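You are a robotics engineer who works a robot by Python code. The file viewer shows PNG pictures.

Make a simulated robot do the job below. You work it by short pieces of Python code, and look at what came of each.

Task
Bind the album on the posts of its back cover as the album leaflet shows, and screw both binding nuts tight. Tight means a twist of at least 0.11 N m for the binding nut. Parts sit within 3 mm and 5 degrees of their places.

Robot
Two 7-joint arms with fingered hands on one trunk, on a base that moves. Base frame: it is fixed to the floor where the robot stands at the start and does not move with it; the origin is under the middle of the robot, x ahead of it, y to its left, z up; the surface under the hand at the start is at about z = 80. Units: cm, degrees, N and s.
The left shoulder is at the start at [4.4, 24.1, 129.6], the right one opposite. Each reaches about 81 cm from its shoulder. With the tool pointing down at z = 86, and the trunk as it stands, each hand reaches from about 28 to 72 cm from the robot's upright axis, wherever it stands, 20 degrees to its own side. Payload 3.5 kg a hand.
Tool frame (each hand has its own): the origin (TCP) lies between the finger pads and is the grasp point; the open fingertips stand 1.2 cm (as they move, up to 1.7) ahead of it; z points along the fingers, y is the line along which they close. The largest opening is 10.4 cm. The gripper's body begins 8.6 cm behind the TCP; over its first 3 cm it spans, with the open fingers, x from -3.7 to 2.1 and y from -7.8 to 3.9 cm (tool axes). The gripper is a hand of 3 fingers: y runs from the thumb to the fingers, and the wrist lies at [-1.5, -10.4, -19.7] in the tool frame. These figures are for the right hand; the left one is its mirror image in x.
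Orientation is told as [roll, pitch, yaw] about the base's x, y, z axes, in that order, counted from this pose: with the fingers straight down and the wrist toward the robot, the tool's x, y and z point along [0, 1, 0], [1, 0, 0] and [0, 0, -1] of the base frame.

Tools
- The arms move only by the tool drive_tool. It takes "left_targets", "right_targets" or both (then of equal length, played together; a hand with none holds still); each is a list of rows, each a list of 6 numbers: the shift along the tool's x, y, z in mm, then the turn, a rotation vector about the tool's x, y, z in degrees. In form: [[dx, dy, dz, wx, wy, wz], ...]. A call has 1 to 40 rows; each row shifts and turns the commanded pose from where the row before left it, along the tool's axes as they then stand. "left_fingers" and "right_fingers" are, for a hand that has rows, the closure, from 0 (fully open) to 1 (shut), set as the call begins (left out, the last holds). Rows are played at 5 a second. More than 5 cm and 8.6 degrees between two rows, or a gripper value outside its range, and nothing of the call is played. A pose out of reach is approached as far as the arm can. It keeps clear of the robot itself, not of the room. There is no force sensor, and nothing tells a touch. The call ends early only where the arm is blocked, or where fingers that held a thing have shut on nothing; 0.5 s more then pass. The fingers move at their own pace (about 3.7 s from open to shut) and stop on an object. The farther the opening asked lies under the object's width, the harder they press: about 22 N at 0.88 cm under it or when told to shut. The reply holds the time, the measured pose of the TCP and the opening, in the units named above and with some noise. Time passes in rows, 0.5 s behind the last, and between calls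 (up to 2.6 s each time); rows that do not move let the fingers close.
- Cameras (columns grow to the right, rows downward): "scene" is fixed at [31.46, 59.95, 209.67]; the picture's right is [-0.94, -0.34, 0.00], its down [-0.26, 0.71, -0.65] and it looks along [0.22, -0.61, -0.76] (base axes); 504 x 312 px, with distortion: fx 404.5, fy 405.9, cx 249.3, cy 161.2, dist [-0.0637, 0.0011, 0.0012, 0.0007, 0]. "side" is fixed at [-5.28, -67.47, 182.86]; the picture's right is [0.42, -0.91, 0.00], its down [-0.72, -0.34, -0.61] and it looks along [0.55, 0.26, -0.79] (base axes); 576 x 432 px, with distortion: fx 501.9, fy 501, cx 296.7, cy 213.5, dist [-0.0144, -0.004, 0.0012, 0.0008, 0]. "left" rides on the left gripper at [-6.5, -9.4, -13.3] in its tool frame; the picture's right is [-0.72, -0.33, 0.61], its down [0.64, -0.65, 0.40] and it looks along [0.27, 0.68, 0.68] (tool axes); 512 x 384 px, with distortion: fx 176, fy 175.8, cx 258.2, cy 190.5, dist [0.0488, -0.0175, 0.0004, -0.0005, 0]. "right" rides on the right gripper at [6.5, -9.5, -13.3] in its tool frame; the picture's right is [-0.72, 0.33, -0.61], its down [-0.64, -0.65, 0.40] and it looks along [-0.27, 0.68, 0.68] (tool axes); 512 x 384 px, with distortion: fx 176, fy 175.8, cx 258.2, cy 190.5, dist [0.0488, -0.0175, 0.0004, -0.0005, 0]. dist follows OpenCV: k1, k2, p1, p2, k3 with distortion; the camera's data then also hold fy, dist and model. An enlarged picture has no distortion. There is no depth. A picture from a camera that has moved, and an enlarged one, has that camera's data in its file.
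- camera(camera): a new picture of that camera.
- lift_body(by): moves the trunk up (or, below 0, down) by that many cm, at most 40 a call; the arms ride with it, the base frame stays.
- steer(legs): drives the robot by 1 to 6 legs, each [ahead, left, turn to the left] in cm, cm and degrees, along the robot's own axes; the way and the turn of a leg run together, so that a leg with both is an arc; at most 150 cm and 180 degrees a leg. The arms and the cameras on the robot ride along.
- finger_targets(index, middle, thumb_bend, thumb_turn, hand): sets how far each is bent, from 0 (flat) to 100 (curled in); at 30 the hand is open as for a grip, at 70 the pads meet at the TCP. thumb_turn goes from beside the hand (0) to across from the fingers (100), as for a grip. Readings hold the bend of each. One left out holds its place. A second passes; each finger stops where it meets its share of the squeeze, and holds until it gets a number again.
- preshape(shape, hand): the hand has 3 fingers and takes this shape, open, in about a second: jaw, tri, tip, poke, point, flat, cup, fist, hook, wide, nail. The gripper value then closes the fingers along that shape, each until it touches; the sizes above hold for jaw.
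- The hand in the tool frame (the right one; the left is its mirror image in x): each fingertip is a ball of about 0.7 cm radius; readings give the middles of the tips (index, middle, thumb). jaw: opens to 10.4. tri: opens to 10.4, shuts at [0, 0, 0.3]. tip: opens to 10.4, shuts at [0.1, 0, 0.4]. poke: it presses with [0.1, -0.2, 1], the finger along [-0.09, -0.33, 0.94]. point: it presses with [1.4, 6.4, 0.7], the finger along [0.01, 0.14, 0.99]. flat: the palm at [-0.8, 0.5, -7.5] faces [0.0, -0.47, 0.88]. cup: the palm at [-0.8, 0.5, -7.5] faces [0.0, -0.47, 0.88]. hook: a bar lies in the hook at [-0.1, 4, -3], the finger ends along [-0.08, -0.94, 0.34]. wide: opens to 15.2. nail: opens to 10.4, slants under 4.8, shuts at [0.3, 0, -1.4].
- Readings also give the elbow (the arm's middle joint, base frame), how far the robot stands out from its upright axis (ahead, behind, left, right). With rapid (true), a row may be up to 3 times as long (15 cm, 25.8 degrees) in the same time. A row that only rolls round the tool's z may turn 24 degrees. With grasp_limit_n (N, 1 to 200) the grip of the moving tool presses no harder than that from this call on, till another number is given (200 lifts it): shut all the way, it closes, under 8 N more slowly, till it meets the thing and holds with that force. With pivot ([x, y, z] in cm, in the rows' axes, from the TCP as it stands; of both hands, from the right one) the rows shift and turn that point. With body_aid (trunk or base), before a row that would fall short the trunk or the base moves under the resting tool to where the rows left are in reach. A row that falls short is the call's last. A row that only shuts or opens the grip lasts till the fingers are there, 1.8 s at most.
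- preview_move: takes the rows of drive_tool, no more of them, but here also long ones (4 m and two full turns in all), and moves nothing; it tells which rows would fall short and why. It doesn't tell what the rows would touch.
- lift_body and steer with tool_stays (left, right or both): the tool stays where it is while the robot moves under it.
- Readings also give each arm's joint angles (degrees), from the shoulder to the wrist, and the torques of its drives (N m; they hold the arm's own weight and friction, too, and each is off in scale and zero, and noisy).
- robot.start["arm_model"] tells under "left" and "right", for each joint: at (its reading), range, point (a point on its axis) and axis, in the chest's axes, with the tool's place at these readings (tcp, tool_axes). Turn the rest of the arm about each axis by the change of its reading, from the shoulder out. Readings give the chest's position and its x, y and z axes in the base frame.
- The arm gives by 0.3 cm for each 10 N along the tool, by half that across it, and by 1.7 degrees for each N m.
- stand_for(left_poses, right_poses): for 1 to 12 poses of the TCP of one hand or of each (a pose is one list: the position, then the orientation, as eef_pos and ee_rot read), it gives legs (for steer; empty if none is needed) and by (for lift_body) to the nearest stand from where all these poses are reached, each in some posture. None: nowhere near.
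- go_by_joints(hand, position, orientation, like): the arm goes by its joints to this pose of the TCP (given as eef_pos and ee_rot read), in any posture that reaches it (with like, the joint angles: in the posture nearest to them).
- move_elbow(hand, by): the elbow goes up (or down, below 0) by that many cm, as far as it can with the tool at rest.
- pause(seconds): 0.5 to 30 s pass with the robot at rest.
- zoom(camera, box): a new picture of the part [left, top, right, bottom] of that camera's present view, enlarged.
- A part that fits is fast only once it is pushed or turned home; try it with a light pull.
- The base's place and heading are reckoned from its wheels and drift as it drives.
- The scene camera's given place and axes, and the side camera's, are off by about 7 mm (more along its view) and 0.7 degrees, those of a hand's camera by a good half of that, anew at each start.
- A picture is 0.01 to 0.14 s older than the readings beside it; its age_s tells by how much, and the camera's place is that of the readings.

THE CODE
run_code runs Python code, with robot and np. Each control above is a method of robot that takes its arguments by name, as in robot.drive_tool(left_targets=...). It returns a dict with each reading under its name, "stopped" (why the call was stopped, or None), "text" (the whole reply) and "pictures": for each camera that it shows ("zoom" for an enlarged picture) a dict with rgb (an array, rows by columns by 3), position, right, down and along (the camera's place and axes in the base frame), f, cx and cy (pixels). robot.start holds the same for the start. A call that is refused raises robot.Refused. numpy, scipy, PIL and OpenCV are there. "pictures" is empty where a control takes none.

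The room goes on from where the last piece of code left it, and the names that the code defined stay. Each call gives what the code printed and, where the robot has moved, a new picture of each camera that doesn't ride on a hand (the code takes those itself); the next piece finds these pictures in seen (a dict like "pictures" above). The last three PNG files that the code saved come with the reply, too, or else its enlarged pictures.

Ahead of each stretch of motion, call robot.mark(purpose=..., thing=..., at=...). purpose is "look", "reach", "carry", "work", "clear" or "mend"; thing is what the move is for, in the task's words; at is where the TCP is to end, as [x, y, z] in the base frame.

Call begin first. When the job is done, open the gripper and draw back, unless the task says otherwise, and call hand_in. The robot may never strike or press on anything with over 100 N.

Request:
begin()

```text
The code runs in /workdir/runs/start0.
clock: 0.0
left_eef_pos: [47.14, -3.12, 121.04]
left_ee_rot: [0.0, -0.1, 0.0]
left_finger_gap: 10.38
left_shape: jaw
left_bend: [30.0, 30.0, 30.0, 97.0]
left_fingertips: [[-0.64, 5.75, 0.3], [1.11, 5.9, 0.36], [-0.02, -5.91, 0.24]]
left_joint angles: [85.7, 1.4, -59.3, 96.7, 42.9, -115.2, 71.2]
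left_joint torques: [13.35, 0.07, 4.98, 1.39, -0.22, 0.33, 0.02]
left_elbow: [34.67, 22.34, 126.87]
right_eef_pos: [33.61, -45.71, 111.84]
right_ee_rot: [0.0, 0.0, 0.1]
right_finger_gap: 10.38
right_shape: jaw
right_bend: [30.0, 30.0, 30.0, 97.0]
right_fingertips: [[0.62, 5.81, 0.33], [-1.12, 5.85, 0.31], [-0.08, -5.93, 0.16]]
right_joint angles: [5.9, 144.5, -43.9, 129.8, 54.6, 3.8, 71.4]
right_joint torques: [4.92, 8.33, 2.22, -2.14, 0.14, 0.27, 0.04]
right_elbow: [5.42, -43.28, 153.17]
trunk travel left (down, up): [-39.2, 36.3]
robot x, y, heading: [0.39, -0.1, 0.1]
stands out: [54.8, 24.0, 30.6, 52.4]
chest position: [2.31, 0.13, 129.6]
chest axes: [[0.9978, 0.0, -0.066], [0.0, 1.0, 0.0], [0.066, 0.0, 0.9978]]
at 0 s; pictures: scene, side
```

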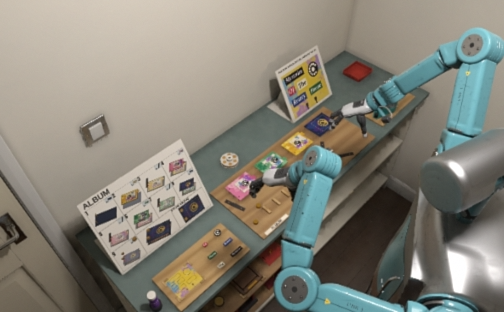

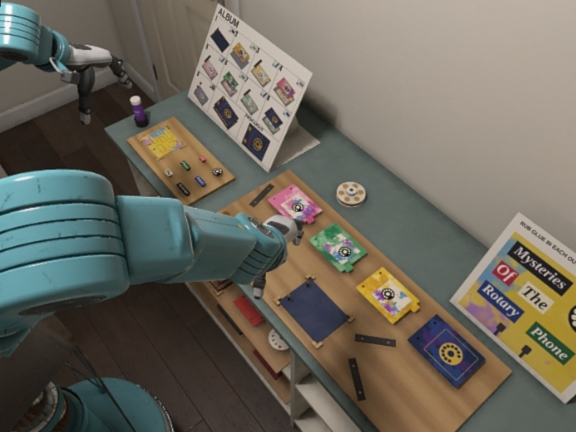

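```python
from PIL import Image
import cv2, json
def save(p,name):
    Image.fromarray(np.asarray(p['rgb']).astype(np.uint8)).save(name)
def zoom(cam,box,name=None):
    r=robot.zoom(camera=cam,box=box)
    p=r['pictures']['zoom']
    if name: save(p,name)
    return p
z1=zoom('side',[180,0,330,175],'a.png')
z2=zoom('scene',[70,135,220,280],'b.png')
z3=zoom('side',[230,160,520,420],'c.png')
print({k:(v if k!='rgb' else v.shape) for k,v in z1.items()})
print(robot.start.keys())
print(robot.start['arm_model'])
```

```text
{'position': array([ -5.28, -67.47, 182.86]), 'right': array([ 0.4238, -0.9057,  0.    ]), 'down': array([-0.7183, -0.3361, -0.6091]), 'along': array([ 0.5517,  0.2582, -0.7931]), 'f': 1237.6, 'cx': 391.5, 'cy': 530.3, 'age_s': 0.069, 'rgb': (435, 576, 3)}
dict_keys(['stopped', 'text', 'clock', 'left_eef_pos', 'left_ee_rot', 'left_finger_gap', 'left_shape', 'left_bend', 'left_fingertips', 'left_joint angles', 'left_joint torques', 'left_elbow', 'right_eef_pos', 'right_ee_rot', 'right_finger_gap', 'right_shape', 'right_bend', 'right_fingertips', 'right_joint angles', 'right_joint torques', 'right_elbow', 'trunk travel left (down, up)', 'robot x, y, heading', 'stands out', 'chest position', 'chest axes', 'pictures', 'arm_model'])
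{'left': {'at': [85.67, 1.44, -59.33, 96.65, 42.89, -115.17, 71.19], 'range': [[-66.0, 170.0], [-23.0, 147.0], [-147.0, 147.0], [2.0, 144.0], [-164.0, 164.0], [-115.0, 115.0], [-172.0, 172.0]], 'point': [[2.0, 17.35, 0.0], [2.0, 24.05, 0.0], [11.02, 24.28, -0.68], [32.24, 22.34, -0.82], [34.6, 14.49, 3.7], [33.55, -1.73, 13.4], [37.14, -1.73, 9.23]], 'axis': [[0.0, -1.0, 0.0], [0.0755, 0.0, 0.9971], [-0.9968, -0.0251, 0.0755], [-0.0521, -0.5099, -0.8587], [0.0559, 0.857, -0.5123], [-0.7168, -0.3228, -0.6181], [-0.6528, -0.0008, 0.7575]], 'slides': [False, False, False, False, False, False, False], 'tcp': [45.26, -3.23, -5.6], 'tool_axes': [[-0.0008, 1.0, 0.0004], [0.9979, 0.0007, 0.0655], [0.0655, 0.0005, -0.9979]]}, 'right': {'at': [5.87, 144.5, -43.87, 129.76, 54.57, 3.79, 71.44], 'range': [[-66.0, 170.0], [-23.0, 147.0], [-147.0, 147.0], [2.0, 144.0], [-164.0, 164.0], [-115.0, 115.0], [-172.0, 172.0]], 'point': [[2.0, -17.35, 0.0], [2.0, -24.05, 0.0], [1.25, -29.31, 7.33], [1.67, -43.19, 23.49], [8.54, -46.06, 17.82], [20.59, -47.24, 3.26], [24.18, -47.24, -0.9]], 'axis': [[0.0, -1.0, 0.0], [-0.9948, 0.0, -0.1023], [-0.0833, -0.5807, 0.8098], [0.6466, 0.5869, 0.4873], [0.6362, -0.0623, -0.769], [0.7178, -0.3176, 0.6196], [0.6535, 0.0003, -0.7569]], 'slides': [False, False, False, False, False, False, False], 'tcp': [32.32, -45.73, -15.72], 'tool_axes': [[-0.0007, 1.0, -0.0002], [0.9978, 0.0007, 0.0664], [0.0664, -0.0001, -0.9978]]}}
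at 0 s; pictures: a.png, b.png, c.png
```

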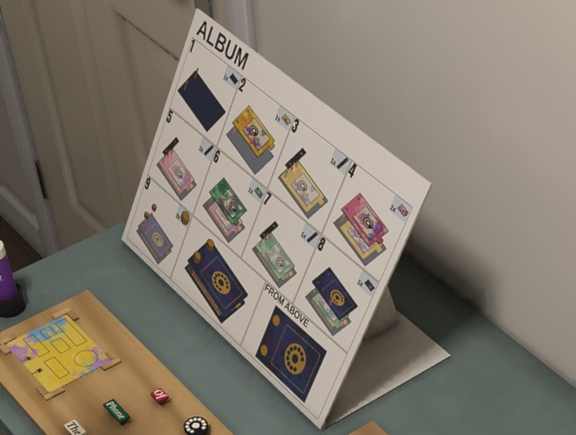

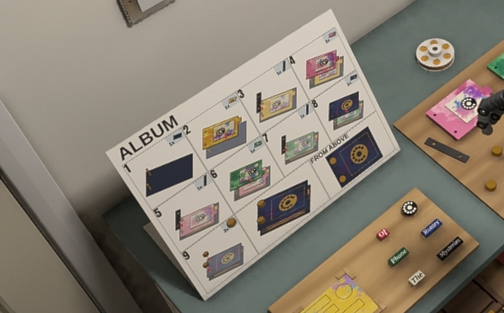

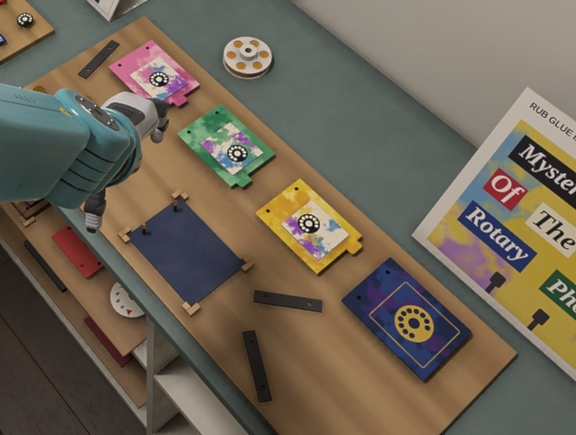

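```python
def up(p,name,s=2):
    im=Image.fromarray(np.asarray(p['rgb']).astype(np.uint8))
    im=im.resize((im.width*s,im.height*s),Image.BICUBIC); im.save(name)
z1=zoom('side',[200,20,296,92]);up(z1,'a.png')
z2=zoom('side',[228,50,324,122]);up(z2,'b.png')
z3=zoom('side',[190,75,296,165]);up(z3,'c.png')
```

```text
at 0 s; pictures: a.png, b.png, c.png
```

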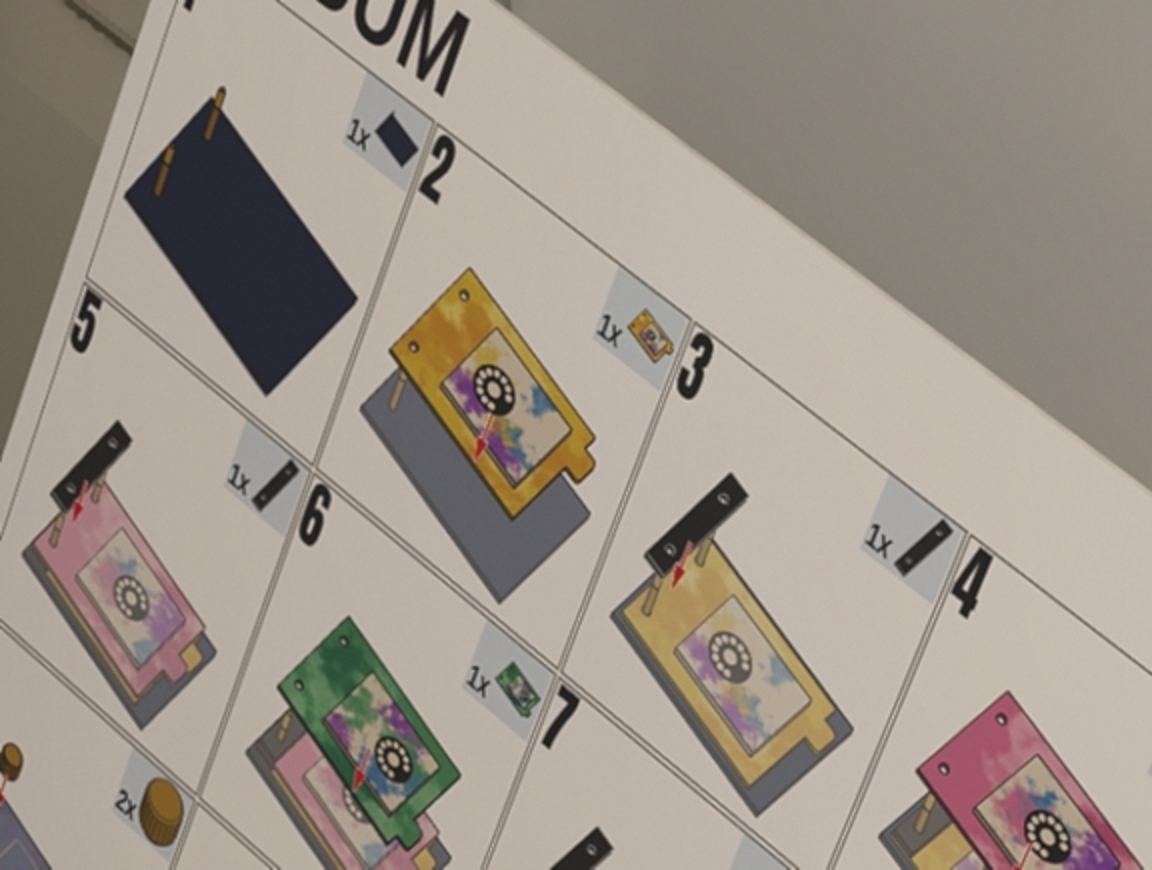

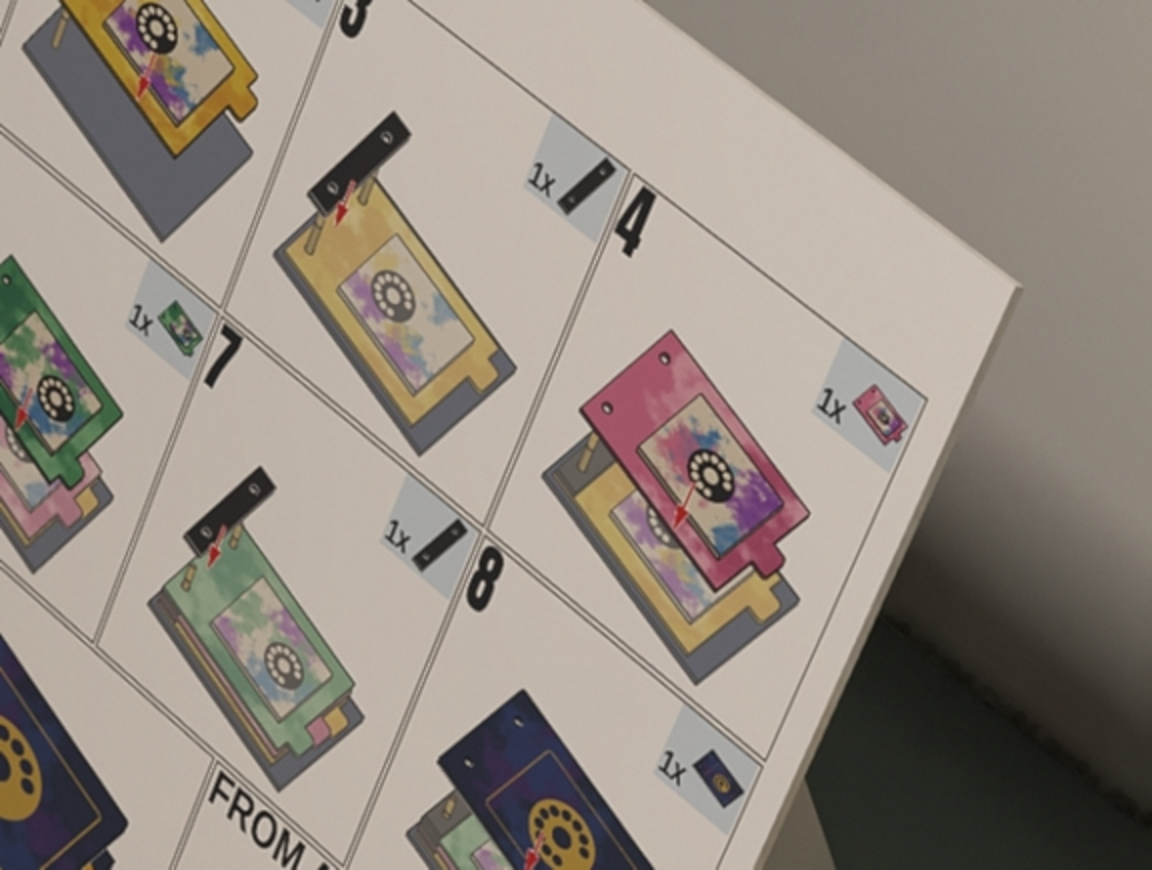

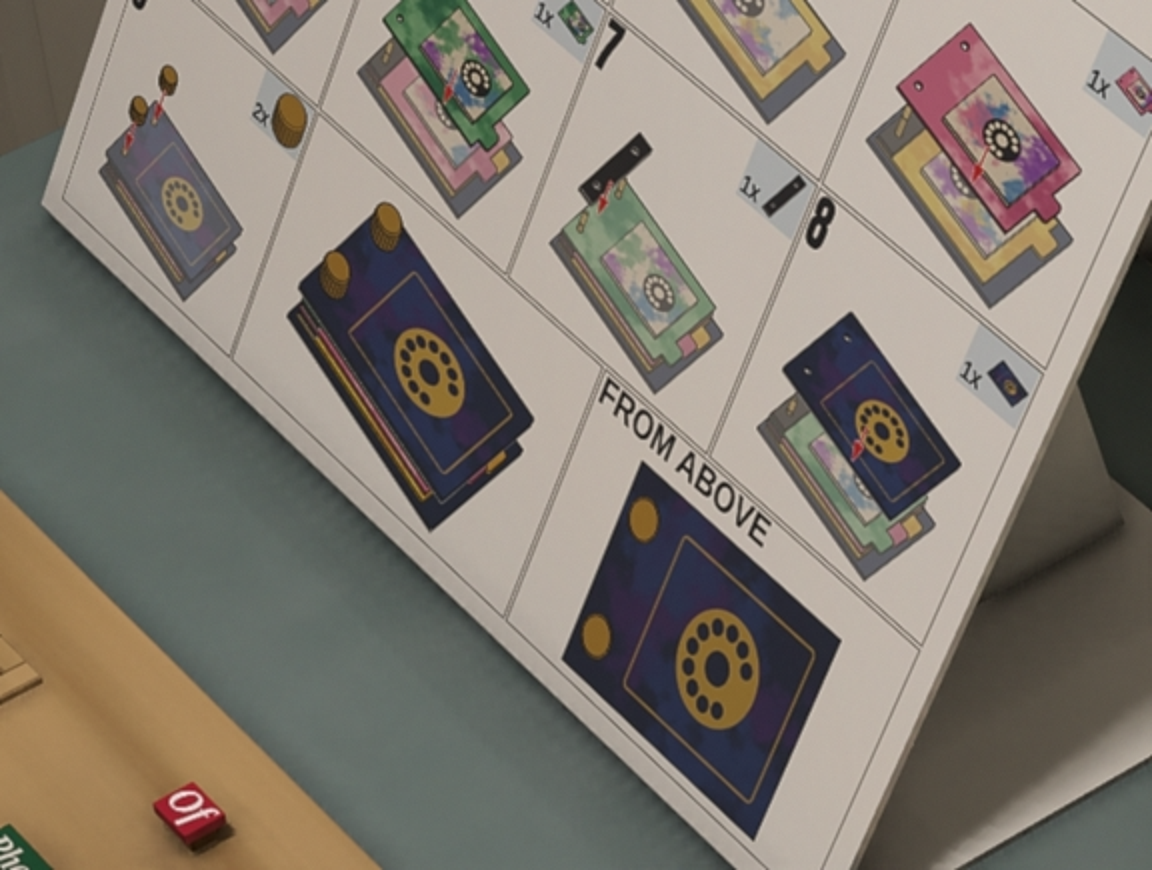

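```python
zs1=zoom('side',[266,268,362,352]);up(zs1,'a.png')
zs2=zoom('scene',[205,150,325,245]);up(zs2,'b.png')
zs3=zoom('scene',[280,100,400,190]);up(zs3,'c.png')
```

```text
at 0 s; pictures: a.png, b.png, c.png
```

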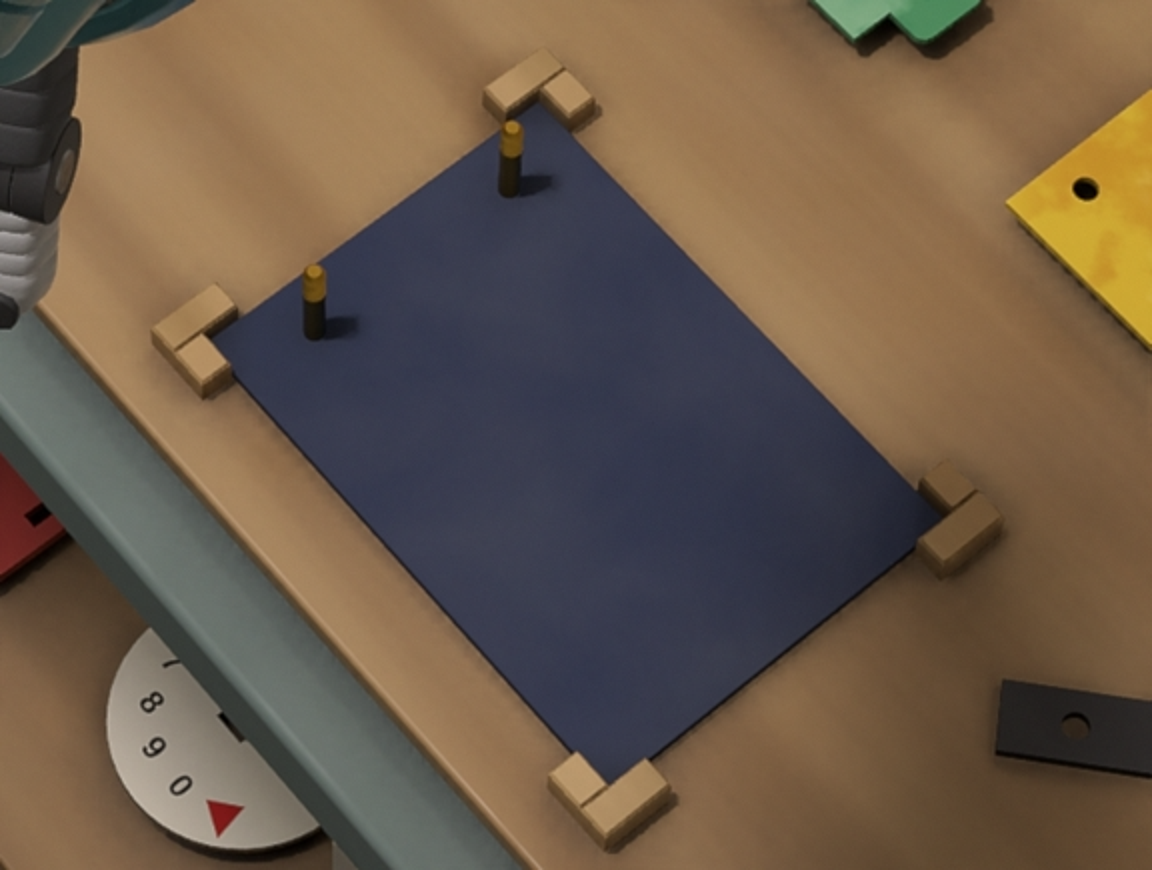

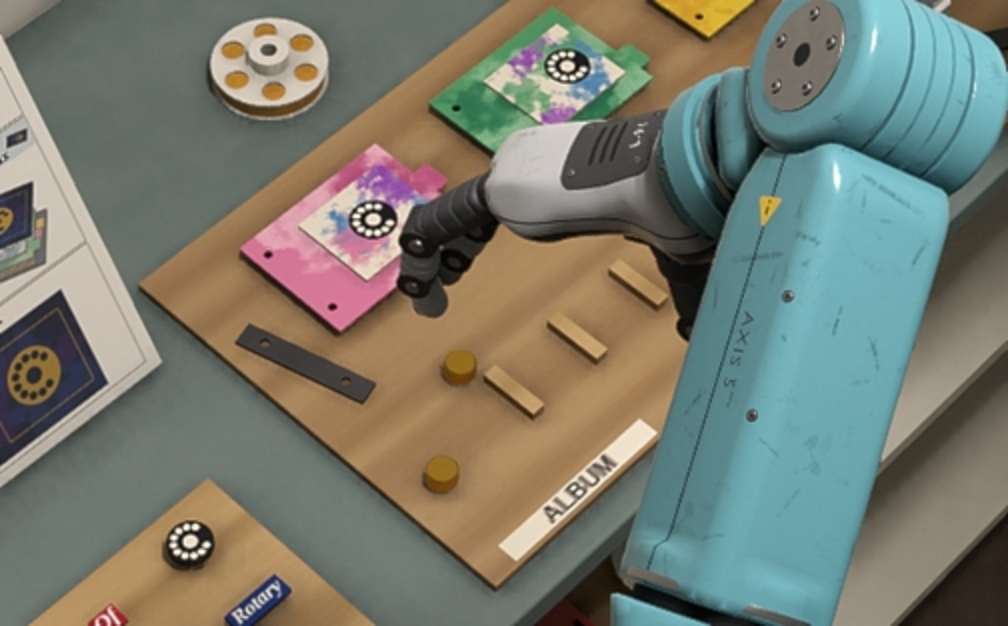

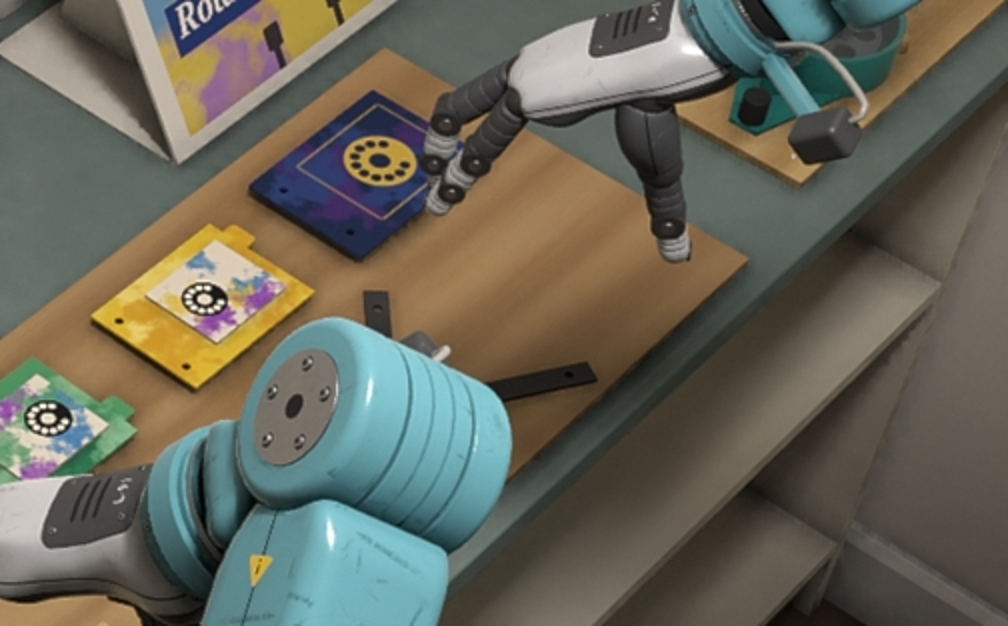

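```python
def cam(c):
    r=robot.camera(camera=c); return r['pictures'][c]
pl=cam('left');pr=cam('right')
up(pl,'a.png');up(pr,'b.png')
print({k:(v if k!='rgb' else v.shape) for k,v in pl.items()})
print({k:(v if k!='rgb' else v.shape) for k,v in pr.items()})
```

```text
{'position': array([ 37.78,  -9.68, 134.42]), 'right': array([-0.326 , -0.7189, -0.6139]), 'down': array([-0.6532,  0.6407, -0.4035]), 'along': array([ 0.6833,  0.2695, -0.6785]), 'f': 176.0, 'cx': 258.2, 'cy': 190.5, 'fy': 175.8, 'dist': array([ 0.0488, -0.0175,  0.0004, -0.0005,  0.    ]), 'model': 'radial', 'age_s': 0.042, 'rgb': (384, 512, 3)}
{'position': array([ 23.97, -39.11, 125.12]), 'right': array([ 0.3267, -0.7195,  0.6127]), 'down': array([-0.6521, -0.641 , -0.4049]), 'along': array([ 0.6841, -0.2674, -0.6786]), 'f': 176.0, 'cx': 258.2, 'cy': 190.5, 'fy': 175.8, 'dist': array([ 0.0488, -0.0175,  0.0004, -0.0005,  0.    ]), 'model': 'radial', 'age_s': 0.045, 'rgb': (384, 512, 3)}
at 0 s; pictures: a.png, b.png
```

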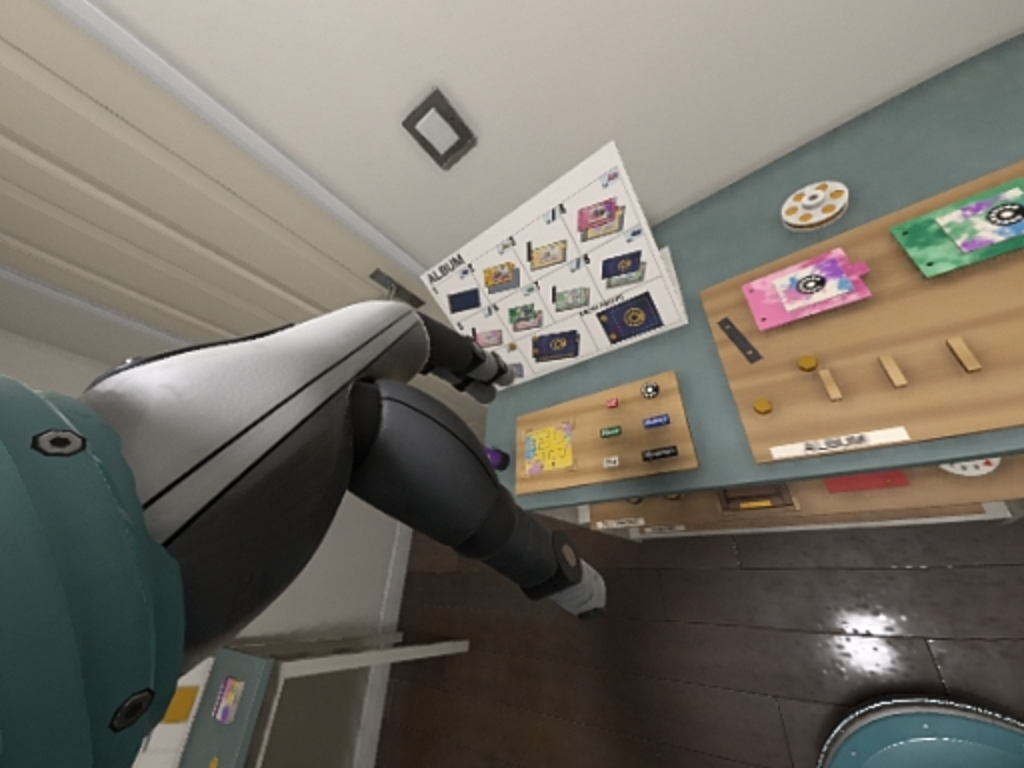

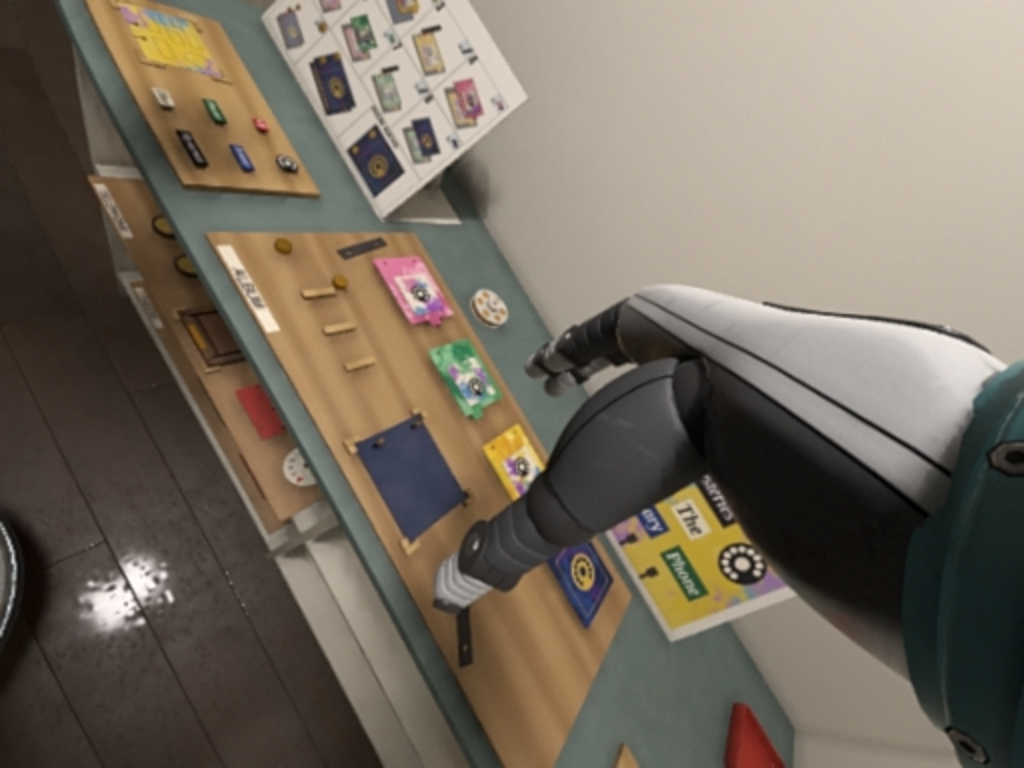

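```python
za=zoom('right',[160,196,256,280]);up(za,'a.png')
zb=zoom('right',[125,105,235,180]);up(zb,'b.png')
zc=zoom('left',[345,115,455,215]);up(zc,'c.png')
print({k:(v if k!='rgb' else v.shape) for k,v in za.items()})
```

```text
{'position': array([ 23.97, -39.11, 125.12]), 'right': array([ 0.3267, -0.7195,  0.6127]), 'down': array([-0.6521, -0.641 , -0.4049]), 'along': array([ 0.6841, -0.2674, -0.6786]), 'f': 812.3, 'cx': 484.2, 'cy': -25.0, 'age_s': 0.045, 'rgb': (384, 512, 3)}
at 0 s; pictures: a.png, b.png, c.png
```

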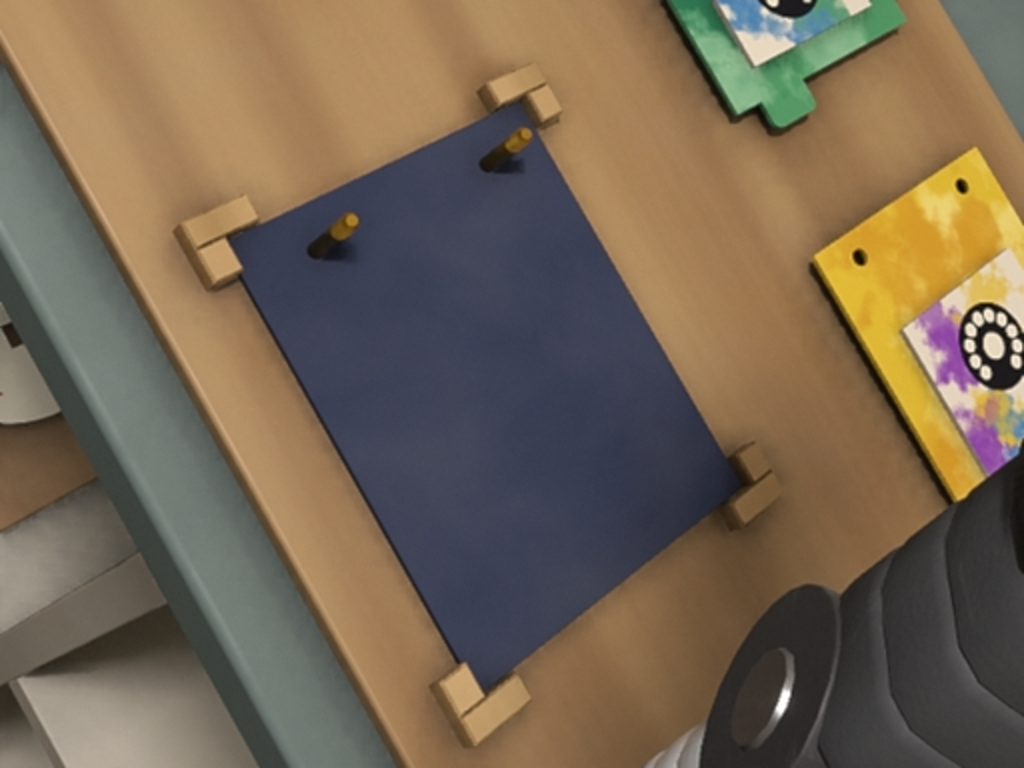

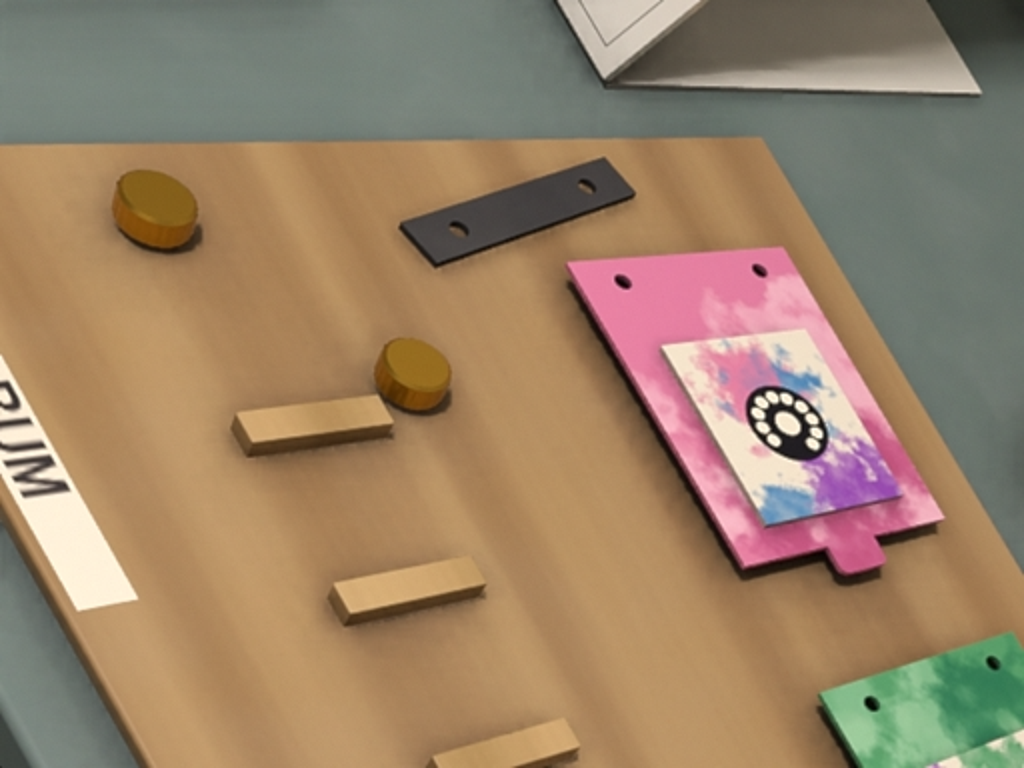

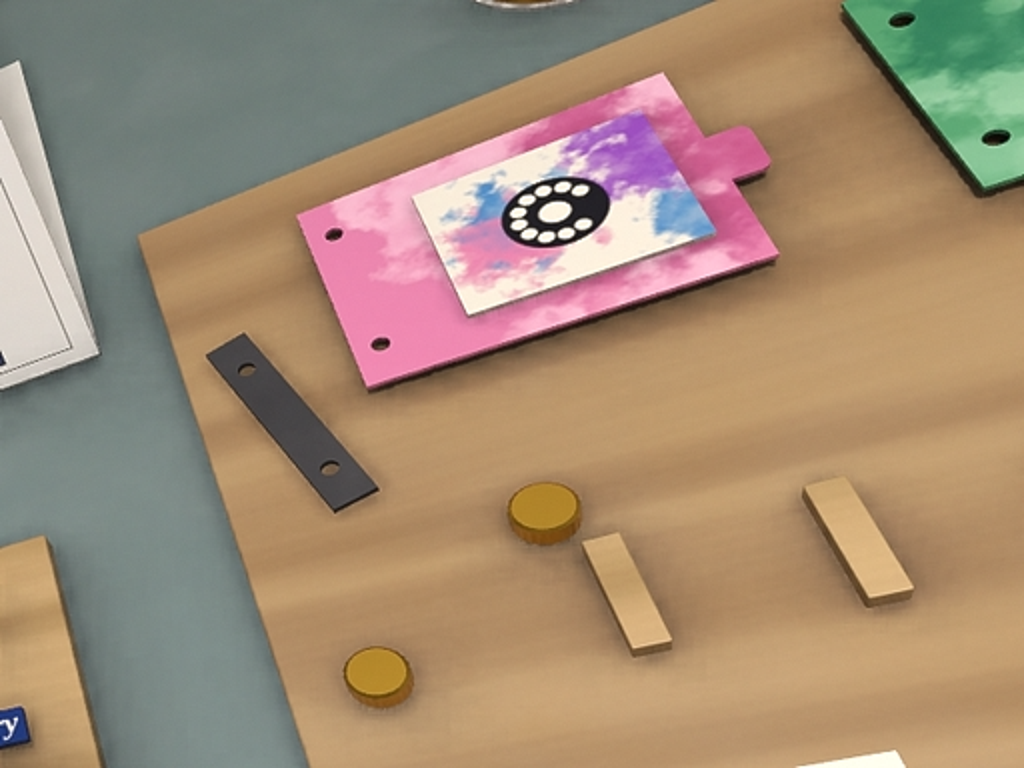

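```python
from scipy.spatial.transform import Rotation as Rot
from scipy.optimize import least_squares
np.set_printoptions(precision=3,suppress=True,linewidth=150)
def Rc(p):
    M=np.array([p['right'],p['down'],p['along']],float).T
    U,S,Vt=np.linalg.svd(M); return U@Vt
def ray(p,u,v):
    if 'dist' in p:
        K=np.array([[p['f'],0,p['cx']],[0,p['fy'],p['cy']],[0,0,1.]])
        x,y=cv2.undistortPoints(np.array([[[u,v]]],float),K,np.array(p['dist']))[0,0]
    else: x,y=(u-p['cx'])/p['f'],(v-p['cy'])/p['f']
    d=Rc(p)@np.array([x,y,1.]); return np.array(p['position'],float),d/np.linalg.norm(d)
def proj(p,X):
    X=np.atleast_2d(np.array(X,float)); c=(X-p['position'])@Rc(p)
    if 'dist' in p:
        K=np.array([[p['f'],0,p['cx']],[0,p['fy'],p['cy']],[0,0,1.]])
        return cv2.projectPoints(c,np.zeros(3),np.zeros(3),K,np.array(p['dist']))[0][:,0]
    return np.c_[c[:,0]/c[:,2]*p['f']+p['cx'],c[:,1]/c[:,2]*p['f']+p['cy']]
def onz(p,u,v,z):
    o,d=ray(p,u,v); return o+d*(z-o[2])/d[2]
def tri(obs):
    A=np.zeros((3,3));b=np.zeros(3);rs=[ray(*o) for o in obs]
    for o,d in rs:
        M=np.eye(3)-np.outer(d,d);A+=M;b+=M@o
    X=np.linalg.solve(A,b)
    return X,np.array([np.linalg.norm(np.cross(X-o,d)) for o,d in rs])
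h=lambda p,u,v:(p,(u+.5)/2-.5,(v+.5)/2-.5)
print('pink hole near',tri([h(zb,622,281),h(zc,380,344),h(zs2,332,307)]))
print('pink hole far',tri([h(zb,759,270),h(zc,333,234),h(zs2,267,254)]))
print('strip hole near',tri([h(zb,458,228),h(zc,329,467),h(zs2,346,381)]))
print('strip hole far',tri([h(zb,587,185),h(zc,247,369),h(zs2,264,343)]))
print('nut1',tri([h(zb,157,198),h(zc,377,671),h(zs2,441,469)]))
print('nut2',tri([h(zb,416,366),h(zc,545,506),h(zs2,460,362)]))
print('post near',tri([h(za,351,219),h(zs1,313,271)]))
print('post far',tri([h(za,525,134),h(zs1,512,128)]))
print('post near b',tri([h(za,317,250),h(zs1,314,330)]))
print('post far b',tri([h(za,489,163),h(zs1,509,187)]))
print('board corner',tri([h(zb,763,138),h(zc,138,238),h(zs2,139,287)]))
```

```text
pink hole near (array([ 67.253, -26.744,  81.061]), array([0.989, 0.277, 1.192]))
pink hole far (array([ 72.3  , -29.142,  81.103]), array([1.005, 0.269, 1.214]))
strip hole near (array([ 64.82 , -22.398,  80.37 ]), array([0.935, 0.275, 1.146]))
strip hole far (array([ 70.317, -23.402,  80.372]), array([0.991, 0.288, 1.198]))
nut1 (array([ 57.396, -17.935,  81.16 ]), array([0.834, 0.299, 1.011]))
nut2 (array([ 58.751, -25.366,  81.131]), array([0.889, 0.304, 1.078]))
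post near (array([ 42.516, -43.239,  84.281]), array([0.291, 0.291]))
post far (array([ 47.384, -45.643,  84.489]), array([0.288, 0.288]))
post near b (array([ 42.447, -43.272,  81.741]), array([0.288, 0.288]))
post far b (array([ 47.339, -45.659,  82.019]), array([0.311, 0.311]))
board corner (array([ 79.166, -25.175,  79.962]), array([1.195, 0.254, 1.395]))
at 0 s; pictures: none, as the robot has not moved
```

```python
def ortho(p,c,ang,w,hh,res,z):
    # picture up = direction ang (deg), picture right = ang-90
    a=np.radians(ang);ex=np.array([np.cos(a),np.sin(a),0]);ey=np.array([-np.sin(a),np.cos(a),0])
    W,H=int(w*res),int(hh*res)
    uu,vv=np.meshgrid(np.arange(W),np.arange(H))
    X=np.array([c[0],c[1],z])+((H/2-vv)/res)[...,None]*ex+((W/2-uu)/res)[...,None]*ey
    uv=proj(p,X.reshape(-1,3)).reshape(H,W,2).astype(np.float32)
    return cv2.remap(np.asarray(p['rgb']).astype(np.uint8),uv[...,0],uv[...,1],cv2.INTER_CUBIC)
zside=zoom('side',[190,150,560,432]); zscene=zoom('scene',[190,90,400,250]); zr=zoom('right',[60,90,340,384])
ims=[]
for p in (zside,zscene,zr):
    im=ortho(p,(45,-50),0,100,80,8,80.7)
    for x in range(10,90,10):
        v=int(320-(x-45)*8);cv2.line(im,(0,v),(800,v),(255,255,255),1);cv2.putText(im,str(x),(2,v-2),0,.5,(255,255,0),1)
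    for y in range(-100,1,10):
        u=int(400-(y+50)*8);cv2.line(im,(u,0),(u,640),(255,255,255),1);cv2.putText(im,str(y),(u+2,12),0,.5,(255,255,0),1)
    ims.append(im)
for im,n in zip(ims,'abc'): Image.fromarray(im).save(n+'.png')
```

```text
at 0 s; pictures: a.png, b.png, c.png
```

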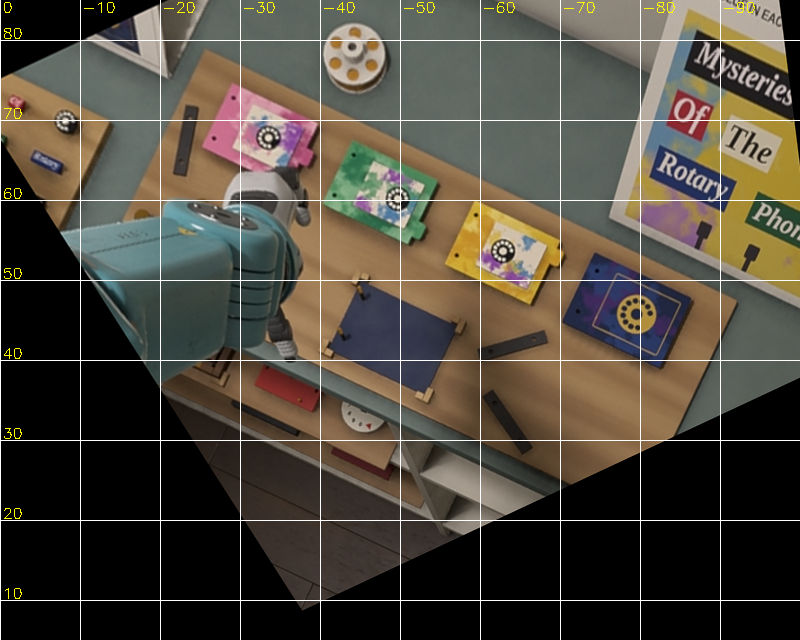

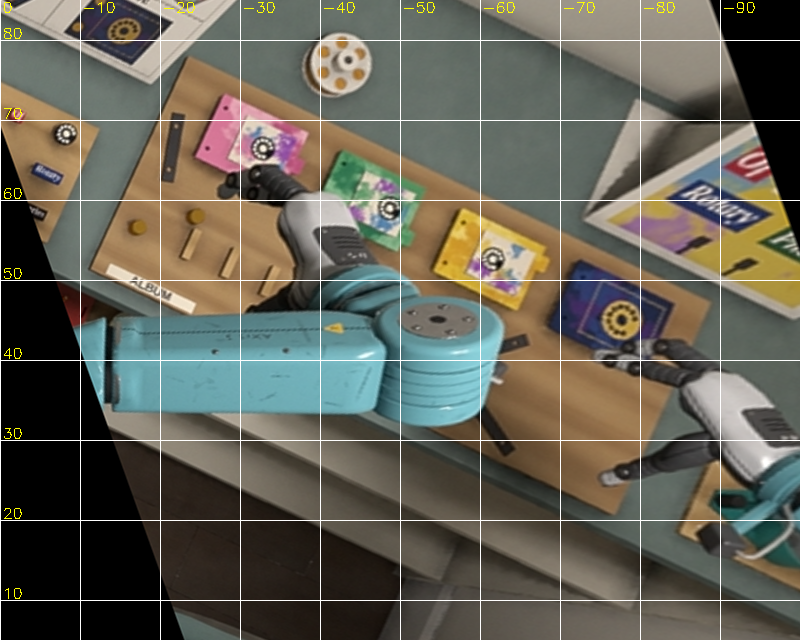

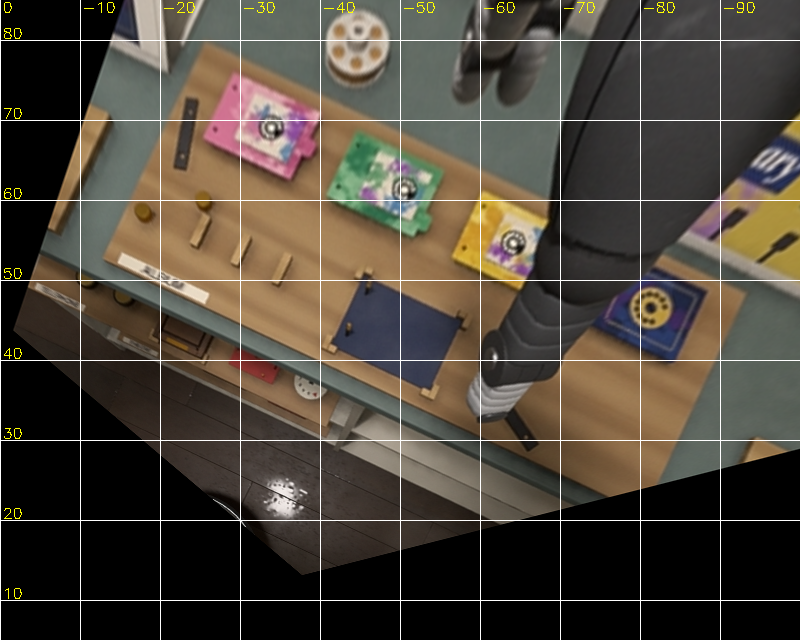

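```python
SZ={'scene':(504,312),'side':(576,432),'left':(512,384),'right':(512,384)}
def look(c,X,mag=6,base=None):
    if base is None: base=cam(c)
    u,v=proj(base,X)[0];W,H=SZ[c];w,hh=W/mag,H/mag
    l=min(max(u-w/2,0),W-w);t=min(max(v-hh/2,0),H-hh)
    r=robot.zoom(camera=c,box=[int(round(l)),int(round(t)),int(round(l+w)),int(round(t+hh))])
    p=r['pictures']['zoom'];p['cam']=c
    p['read']={k:v for k,v in r.items() if k not in('pictures','text')}
    return p
P0={'pink':(68.7,-33,81.1),'green':(61.3,-48,81.1),'yellow':(53.7,-63,81.1),'cover':(46.3,-79,81.2),'back':(43.3,-49.3,80.6),'s1':(67.5,-23,80.4),'s2':(42,-64.5,80.4),'s3':(32.3,-63.7,80.4),'nuts':(58,-22,81)}
S0={}
for c in SZ:
    b=cam(c);S0[c,'full']=b
    for k,X in P0.items():
        u,v=proj(b,X)[0]
        if 0<u<SZ[c][0] and 0<v<SZ[c][1] and (np.array(X)-b['position'])@b['along']>10:
            S0[c,k]=look(c,X,6 if c in('side','scene') else 4.5,b)
print(S0.keys()); print(S0['side','pink']['read'])
def sheet(ps,name,cols=2,s=1):
    ims=[np.asarray(p['rgb'] if isinstance(p,dict) else p).astype(np.uint8) for p in ps]
    H=max(i.shape[0] for i in ims);W=max(i.shape[1] for i in ims);rows=(len(ims)+cols-1)//cols
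    o=np.zeros((rows*H,cols*W,3),np.uint8)
    for n,i in enumerate(ims): o[n//cols*H:n//cols*H+i.shape[0],n%cols*W:n%cols*W+i.shape[1]]=i
    if s!=1:o=cv2.resize(o,None,fx=s,fy=s,interpolation=cv2.INTER_CUBIC)
    Image.fromarray(o).save(name)
sheet([S0['side',k] for k in('pink','green','yellow','cover')],'a.png')
sheet([S0['scene',k] for k in('pink','green','yellow','cover')],'b.png')
sheet([S0['right',k] for k in('pink','green','yellow','cover')],'c.png')
```

```text
dict_keys([('scene', 'full'), ('scene', 'pink'), ('scene', 'green'), ('scene', 'yellow'), ('scene', 'cover'), ('scene', 'back'), ('scene', 's1'), ('scene', 's2'), ('scene', 's3'), ('scene', 'nuts'), ('side', 'full'), ('side', 'pink'), ('side', 'green'), ('side', 'yellow'), ('side', 'cover'), ('side', 'back'), ('side', 's1'), ('side', 's2'), ('side', 's3'), ('side', 'nuts'), ('left', 'full'), ('left', 'pink'), ('left', 'green'), ('left', 's1'), ('left', 's2'), ('left', 'nuts'), ('right', 'full'), ('right', 'pink'), ('right', 'green'), ('right', 'yellow'), ('right', 'cover'), ('right', 'back'), ('right', 's1'), ('right', 's2'), ('right', 's3'), ('right', 'nuts')])
{'stopped': None, '6.00 times; it has an f, cx and cy of its own': ''}
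at 0 s; pictures: a.png, b.png, c.png
```

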